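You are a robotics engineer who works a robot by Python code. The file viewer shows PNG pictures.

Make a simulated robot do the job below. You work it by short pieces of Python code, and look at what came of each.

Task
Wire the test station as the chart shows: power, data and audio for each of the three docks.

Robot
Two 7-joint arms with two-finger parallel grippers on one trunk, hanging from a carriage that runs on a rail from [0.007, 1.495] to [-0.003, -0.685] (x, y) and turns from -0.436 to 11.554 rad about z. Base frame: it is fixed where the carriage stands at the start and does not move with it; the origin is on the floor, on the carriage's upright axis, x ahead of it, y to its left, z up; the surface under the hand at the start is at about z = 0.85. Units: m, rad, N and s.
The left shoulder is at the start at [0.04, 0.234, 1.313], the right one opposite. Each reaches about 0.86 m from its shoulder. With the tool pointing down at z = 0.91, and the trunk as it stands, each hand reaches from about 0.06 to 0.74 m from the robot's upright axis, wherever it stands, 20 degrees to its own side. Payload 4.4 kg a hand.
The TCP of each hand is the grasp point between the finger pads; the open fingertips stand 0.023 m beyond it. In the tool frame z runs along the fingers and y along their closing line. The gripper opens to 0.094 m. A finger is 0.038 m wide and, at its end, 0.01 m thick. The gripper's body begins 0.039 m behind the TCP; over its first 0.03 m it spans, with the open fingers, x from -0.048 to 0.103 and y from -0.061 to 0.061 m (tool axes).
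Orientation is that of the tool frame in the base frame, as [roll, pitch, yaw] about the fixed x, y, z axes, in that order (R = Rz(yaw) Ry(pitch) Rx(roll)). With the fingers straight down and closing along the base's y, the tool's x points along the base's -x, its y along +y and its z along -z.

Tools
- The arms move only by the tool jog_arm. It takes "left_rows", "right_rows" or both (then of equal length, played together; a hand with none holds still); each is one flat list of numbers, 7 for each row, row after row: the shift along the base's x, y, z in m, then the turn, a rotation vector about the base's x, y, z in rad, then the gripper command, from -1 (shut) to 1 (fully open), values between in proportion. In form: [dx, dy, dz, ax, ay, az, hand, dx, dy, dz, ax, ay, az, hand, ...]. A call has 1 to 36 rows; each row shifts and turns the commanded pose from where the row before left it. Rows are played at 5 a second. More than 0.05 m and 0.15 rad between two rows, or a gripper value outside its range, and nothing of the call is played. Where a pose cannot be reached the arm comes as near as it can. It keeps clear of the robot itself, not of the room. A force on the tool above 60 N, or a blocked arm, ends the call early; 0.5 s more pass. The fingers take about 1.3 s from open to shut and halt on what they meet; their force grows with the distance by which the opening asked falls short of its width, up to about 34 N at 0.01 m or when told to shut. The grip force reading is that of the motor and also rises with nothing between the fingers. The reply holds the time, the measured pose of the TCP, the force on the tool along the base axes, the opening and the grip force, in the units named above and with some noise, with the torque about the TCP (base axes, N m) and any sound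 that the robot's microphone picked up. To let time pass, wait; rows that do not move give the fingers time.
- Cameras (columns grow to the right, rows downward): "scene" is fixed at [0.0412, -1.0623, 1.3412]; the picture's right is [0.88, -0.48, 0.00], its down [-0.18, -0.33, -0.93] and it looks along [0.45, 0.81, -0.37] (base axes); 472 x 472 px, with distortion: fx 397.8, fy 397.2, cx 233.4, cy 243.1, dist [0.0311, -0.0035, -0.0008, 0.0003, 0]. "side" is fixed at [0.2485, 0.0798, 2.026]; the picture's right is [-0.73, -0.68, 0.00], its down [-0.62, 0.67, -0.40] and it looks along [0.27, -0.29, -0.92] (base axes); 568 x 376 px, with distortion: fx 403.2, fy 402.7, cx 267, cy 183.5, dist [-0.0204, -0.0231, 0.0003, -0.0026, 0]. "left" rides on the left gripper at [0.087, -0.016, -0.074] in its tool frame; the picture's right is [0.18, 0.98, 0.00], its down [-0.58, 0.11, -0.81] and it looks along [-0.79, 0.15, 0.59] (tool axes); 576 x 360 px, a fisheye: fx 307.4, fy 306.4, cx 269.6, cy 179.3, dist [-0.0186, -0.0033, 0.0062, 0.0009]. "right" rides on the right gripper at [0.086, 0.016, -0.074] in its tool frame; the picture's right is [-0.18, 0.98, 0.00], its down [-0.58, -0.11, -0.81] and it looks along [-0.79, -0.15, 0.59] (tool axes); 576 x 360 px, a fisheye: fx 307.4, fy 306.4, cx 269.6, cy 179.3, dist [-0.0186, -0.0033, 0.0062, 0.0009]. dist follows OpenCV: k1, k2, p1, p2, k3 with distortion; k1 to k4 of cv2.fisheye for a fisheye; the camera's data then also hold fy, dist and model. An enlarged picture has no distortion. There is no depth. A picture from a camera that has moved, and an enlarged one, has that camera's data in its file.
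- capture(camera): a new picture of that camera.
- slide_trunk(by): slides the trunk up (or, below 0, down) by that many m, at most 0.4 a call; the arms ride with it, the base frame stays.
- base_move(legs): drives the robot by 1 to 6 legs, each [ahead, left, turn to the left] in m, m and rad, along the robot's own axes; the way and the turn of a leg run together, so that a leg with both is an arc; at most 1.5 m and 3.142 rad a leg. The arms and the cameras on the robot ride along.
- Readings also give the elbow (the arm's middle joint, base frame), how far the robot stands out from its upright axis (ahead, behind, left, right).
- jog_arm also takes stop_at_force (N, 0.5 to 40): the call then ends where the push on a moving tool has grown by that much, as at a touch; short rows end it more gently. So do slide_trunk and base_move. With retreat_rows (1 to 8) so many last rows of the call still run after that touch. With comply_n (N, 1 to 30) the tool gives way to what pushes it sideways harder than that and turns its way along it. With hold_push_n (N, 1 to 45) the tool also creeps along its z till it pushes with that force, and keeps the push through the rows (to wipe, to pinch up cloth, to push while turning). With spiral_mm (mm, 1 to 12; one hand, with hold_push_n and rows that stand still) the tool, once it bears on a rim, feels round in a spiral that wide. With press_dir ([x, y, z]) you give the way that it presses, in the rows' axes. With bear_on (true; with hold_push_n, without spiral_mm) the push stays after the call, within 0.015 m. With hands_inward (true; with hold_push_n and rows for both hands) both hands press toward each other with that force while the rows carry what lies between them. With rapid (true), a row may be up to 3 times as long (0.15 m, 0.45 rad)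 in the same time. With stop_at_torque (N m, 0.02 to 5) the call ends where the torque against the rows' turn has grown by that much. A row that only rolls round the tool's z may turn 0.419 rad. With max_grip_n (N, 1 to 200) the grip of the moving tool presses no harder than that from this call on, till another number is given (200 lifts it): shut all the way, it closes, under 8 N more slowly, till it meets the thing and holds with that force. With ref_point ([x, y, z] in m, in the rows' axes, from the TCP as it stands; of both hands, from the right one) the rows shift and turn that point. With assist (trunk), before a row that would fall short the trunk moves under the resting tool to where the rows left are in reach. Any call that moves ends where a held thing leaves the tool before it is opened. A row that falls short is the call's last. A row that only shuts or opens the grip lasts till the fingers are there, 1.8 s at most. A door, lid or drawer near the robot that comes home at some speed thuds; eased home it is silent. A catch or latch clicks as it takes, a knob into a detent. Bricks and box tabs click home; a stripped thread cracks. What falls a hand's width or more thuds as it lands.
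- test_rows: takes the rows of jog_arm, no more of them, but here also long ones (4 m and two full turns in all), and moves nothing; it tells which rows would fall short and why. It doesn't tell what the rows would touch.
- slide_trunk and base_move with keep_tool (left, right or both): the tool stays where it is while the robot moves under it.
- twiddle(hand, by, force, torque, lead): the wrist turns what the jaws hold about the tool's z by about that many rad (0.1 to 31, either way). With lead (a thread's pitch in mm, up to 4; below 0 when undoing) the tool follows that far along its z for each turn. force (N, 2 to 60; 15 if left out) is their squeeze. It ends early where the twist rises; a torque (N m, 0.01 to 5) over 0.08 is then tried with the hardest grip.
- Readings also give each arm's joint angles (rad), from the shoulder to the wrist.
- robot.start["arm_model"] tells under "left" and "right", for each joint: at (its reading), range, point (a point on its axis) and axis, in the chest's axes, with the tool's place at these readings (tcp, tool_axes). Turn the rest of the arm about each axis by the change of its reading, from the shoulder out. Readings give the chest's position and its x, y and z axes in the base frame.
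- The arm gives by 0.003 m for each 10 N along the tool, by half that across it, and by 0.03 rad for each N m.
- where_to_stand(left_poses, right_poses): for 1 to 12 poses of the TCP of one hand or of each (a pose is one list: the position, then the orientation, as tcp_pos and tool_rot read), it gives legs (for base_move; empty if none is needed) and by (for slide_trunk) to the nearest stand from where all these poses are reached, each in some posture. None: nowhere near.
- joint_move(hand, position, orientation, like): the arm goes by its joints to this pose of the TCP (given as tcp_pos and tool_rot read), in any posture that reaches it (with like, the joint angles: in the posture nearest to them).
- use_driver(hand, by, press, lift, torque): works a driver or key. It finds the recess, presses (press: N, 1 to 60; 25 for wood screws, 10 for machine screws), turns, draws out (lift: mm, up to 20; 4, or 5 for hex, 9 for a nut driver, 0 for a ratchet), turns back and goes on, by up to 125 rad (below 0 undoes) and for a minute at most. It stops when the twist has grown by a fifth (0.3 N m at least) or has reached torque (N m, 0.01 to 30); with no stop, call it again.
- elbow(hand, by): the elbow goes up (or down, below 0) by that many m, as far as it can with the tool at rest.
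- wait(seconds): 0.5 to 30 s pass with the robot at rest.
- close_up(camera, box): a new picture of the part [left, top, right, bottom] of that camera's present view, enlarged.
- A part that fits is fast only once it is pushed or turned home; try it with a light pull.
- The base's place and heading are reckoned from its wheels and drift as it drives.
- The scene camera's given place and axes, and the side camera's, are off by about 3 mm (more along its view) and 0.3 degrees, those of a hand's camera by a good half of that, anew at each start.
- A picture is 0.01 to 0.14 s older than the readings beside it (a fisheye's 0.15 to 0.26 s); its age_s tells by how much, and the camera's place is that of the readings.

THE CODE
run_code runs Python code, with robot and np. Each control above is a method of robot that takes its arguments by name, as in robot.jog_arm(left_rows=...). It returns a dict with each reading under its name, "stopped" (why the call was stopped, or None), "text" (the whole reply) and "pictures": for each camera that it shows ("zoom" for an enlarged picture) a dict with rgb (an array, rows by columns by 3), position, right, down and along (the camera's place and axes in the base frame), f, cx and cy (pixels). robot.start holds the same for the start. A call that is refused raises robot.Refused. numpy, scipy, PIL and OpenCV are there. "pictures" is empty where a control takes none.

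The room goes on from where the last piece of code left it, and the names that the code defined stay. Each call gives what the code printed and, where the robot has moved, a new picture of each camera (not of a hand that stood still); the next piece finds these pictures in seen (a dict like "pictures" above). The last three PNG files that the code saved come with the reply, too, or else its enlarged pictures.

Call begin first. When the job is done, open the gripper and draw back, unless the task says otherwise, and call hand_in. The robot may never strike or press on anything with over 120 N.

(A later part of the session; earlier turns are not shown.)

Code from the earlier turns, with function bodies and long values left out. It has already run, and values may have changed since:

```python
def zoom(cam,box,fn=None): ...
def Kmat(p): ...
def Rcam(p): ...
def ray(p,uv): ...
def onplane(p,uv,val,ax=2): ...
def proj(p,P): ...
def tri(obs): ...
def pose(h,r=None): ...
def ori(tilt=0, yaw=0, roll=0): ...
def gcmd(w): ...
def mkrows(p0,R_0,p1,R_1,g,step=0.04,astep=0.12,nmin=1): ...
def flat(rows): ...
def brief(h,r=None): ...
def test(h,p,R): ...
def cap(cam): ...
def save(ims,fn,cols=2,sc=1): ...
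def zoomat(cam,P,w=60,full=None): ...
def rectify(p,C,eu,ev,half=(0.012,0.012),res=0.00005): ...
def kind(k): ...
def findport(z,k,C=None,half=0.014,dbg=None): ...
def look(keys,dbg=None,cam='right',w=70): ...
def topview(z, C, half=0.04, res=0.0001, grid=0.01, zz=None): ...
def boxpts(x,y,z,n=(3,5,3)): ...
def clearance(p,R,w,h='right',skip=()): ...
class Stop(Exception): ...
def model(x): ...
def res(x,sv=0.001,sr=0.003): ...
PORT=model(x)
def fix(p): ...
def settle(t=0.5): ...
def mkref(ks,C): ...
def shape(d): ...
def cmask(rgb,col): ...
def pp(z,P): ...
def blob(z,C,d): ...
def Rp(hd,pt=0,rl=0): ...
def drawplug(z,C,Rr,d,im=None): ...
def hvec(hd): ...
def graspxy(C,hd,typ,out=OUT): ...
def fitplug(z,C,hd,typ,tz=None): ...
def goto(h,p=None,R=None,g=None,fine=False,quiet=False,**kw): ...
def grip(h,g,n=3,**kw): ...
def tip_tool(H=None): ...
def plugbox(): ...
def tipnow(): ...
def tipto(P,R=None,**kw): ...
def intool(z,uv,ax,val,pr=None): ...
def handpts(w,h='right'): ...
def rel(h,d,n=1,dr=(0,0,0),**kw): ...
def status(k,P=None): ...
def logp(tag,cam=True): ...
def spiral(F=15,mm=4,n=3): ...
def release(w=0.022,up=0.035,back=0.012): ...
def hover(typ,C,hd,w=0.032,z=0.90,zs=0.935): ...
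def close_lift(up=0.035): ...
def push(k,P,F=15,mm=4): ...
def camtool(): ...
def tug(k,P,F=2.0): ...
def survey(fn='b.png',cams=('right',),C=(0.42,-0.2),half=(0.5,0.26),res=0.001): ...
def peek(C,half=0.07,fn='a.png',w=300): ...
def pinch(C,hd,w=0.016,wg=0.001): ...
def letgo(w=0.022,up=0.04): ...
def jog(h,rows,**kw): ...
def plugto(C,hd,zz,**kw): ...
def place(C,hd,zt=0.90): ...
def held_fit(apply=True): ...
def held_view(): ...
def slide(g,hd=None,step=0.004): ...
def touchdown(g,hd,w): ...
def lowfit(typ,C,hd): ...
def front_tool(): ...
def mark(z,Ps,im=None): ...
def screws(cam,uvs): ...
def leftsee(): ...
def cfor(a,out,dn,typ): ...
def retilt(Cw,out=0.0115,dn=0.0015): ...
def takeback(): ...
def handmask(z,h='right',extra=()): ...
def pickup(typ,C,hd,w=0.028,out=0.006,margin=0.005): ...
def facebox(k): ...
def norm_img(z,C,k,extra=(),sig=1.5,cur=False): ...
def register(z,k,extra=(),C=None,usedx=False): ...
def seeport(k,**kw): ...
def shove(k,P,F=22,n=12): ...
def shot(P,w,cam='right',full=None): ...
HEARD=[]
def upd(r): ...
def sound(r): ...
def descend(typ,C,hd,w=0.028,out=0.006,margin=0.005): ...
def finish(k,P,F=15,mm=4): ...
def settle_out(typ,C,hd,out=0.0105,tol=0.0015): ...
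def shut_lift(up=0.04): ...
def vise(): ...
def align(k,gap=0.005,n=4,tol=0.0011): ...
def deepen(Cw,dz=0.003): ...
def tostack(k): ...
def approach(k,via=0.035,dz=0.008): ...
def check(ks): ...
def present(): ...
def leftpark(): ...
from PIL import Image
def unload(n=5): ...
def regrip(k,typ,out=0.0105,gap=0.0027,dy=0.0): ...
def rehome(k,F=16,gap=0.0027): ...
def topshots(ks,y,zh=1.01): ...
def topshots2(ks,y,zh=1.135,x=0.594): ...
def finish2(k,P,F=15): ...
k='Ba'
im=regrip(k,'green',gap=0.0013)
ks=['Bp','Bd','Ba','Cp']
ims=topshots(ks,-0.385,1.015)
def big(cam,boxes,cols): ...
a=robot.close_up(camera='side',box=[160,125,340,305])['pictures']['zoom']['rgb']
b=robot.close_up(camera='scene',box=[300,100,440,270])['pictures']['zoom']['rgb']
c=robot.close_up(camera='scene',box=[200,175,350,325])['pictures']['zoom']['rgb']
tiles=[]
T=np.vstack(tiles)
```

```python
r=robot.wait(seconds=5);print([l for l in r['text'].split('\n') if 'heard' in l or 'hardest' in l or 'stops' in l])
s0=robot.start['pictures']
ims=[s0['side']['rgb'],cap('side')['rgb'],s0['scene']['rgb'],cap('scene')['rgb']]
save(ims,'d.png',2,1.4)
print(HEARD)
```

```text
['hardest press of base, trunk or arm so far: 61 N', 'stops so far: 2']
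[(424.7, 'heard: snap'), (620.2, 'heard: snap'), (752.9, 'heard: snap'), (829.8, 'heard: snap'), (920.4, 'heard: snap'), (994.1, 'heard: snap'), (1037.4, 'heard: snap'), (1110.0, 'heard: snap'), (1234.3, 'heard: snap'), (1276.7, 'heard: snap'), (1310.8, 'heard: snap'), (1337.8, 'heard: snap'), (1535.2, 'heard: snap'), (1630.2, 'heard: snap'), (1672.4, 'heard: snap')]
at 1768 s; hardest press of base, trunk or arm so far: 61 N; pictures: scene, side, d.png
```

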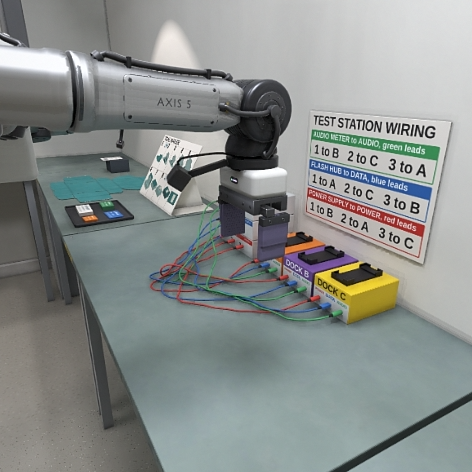

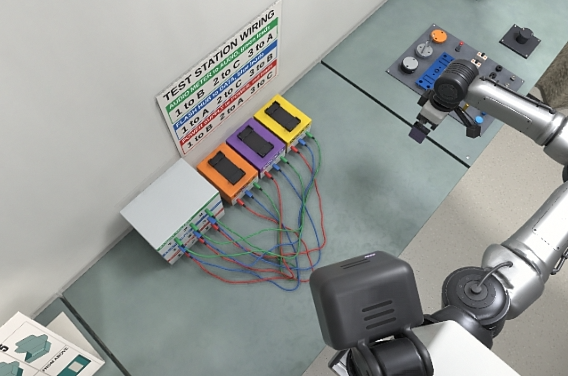

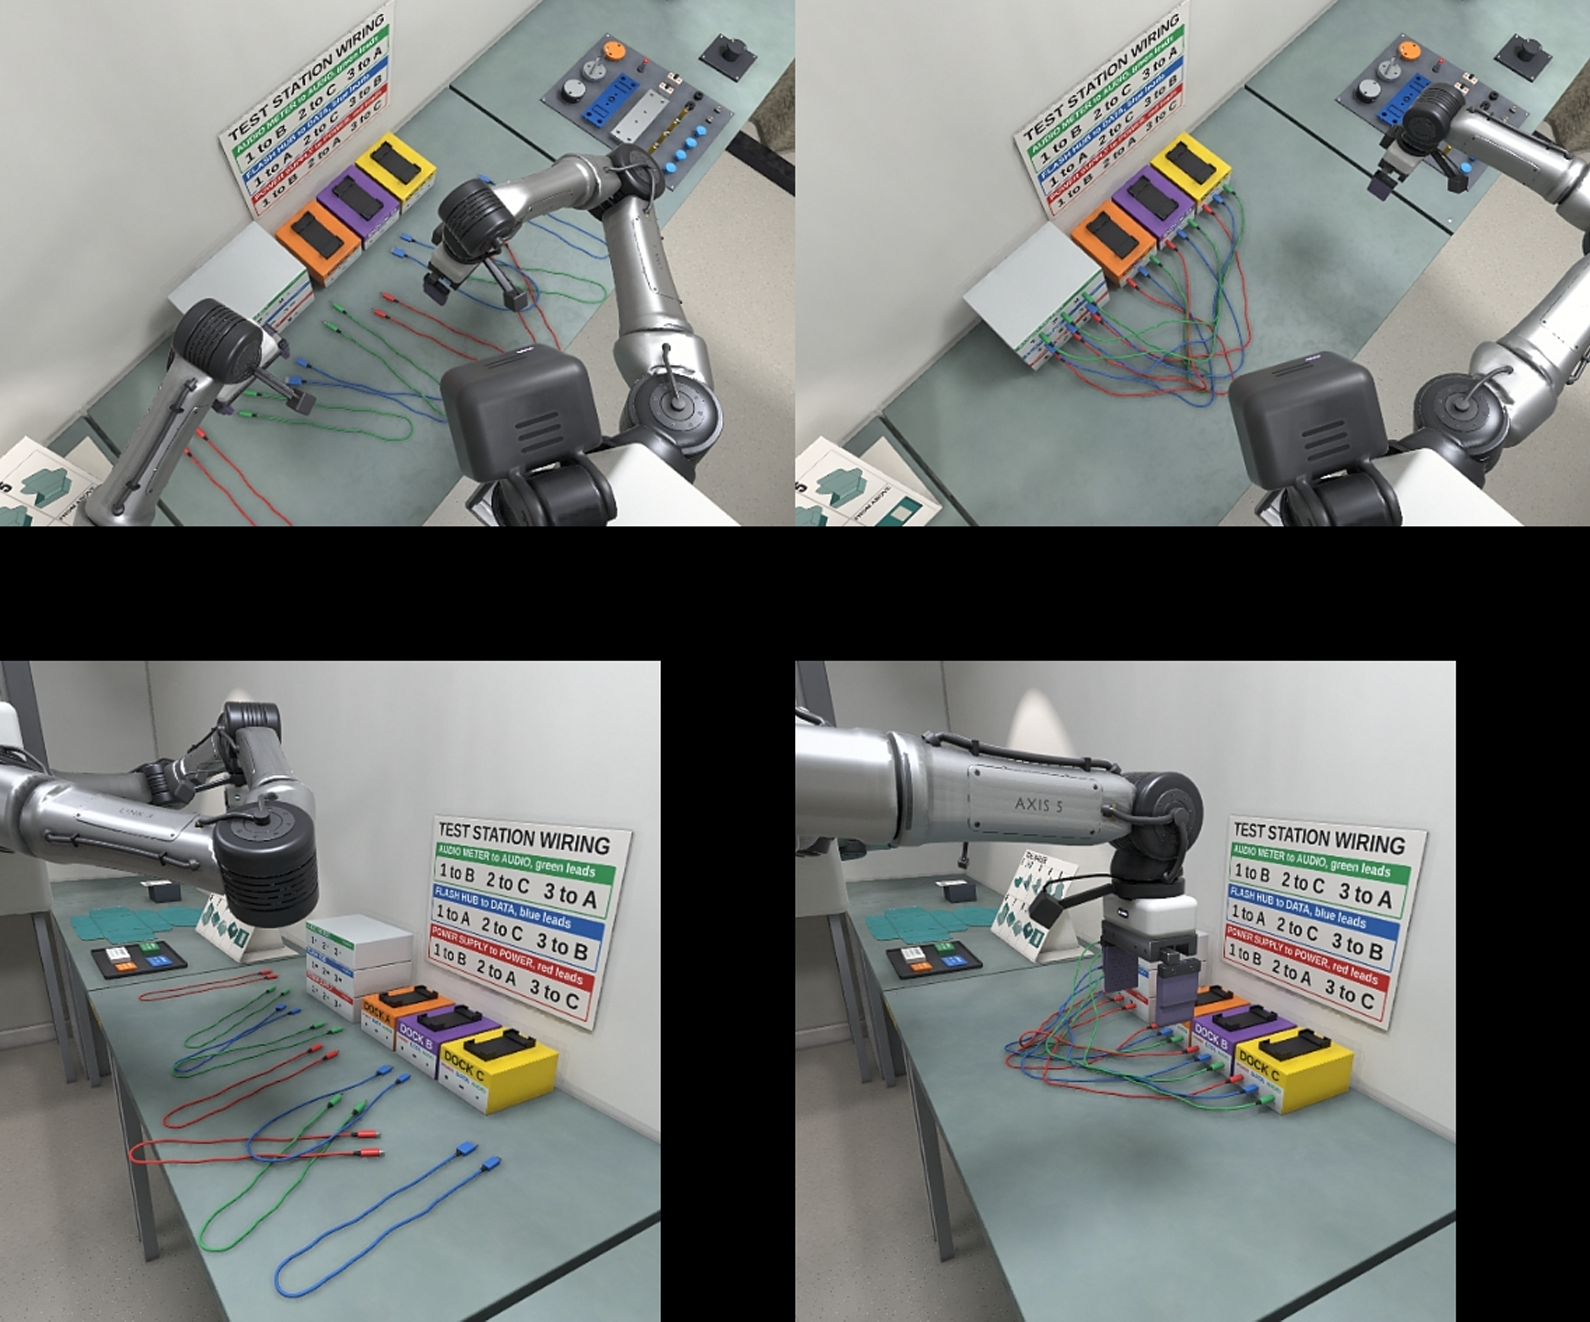

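Request:
hand_in()

```text
Handed in.
```

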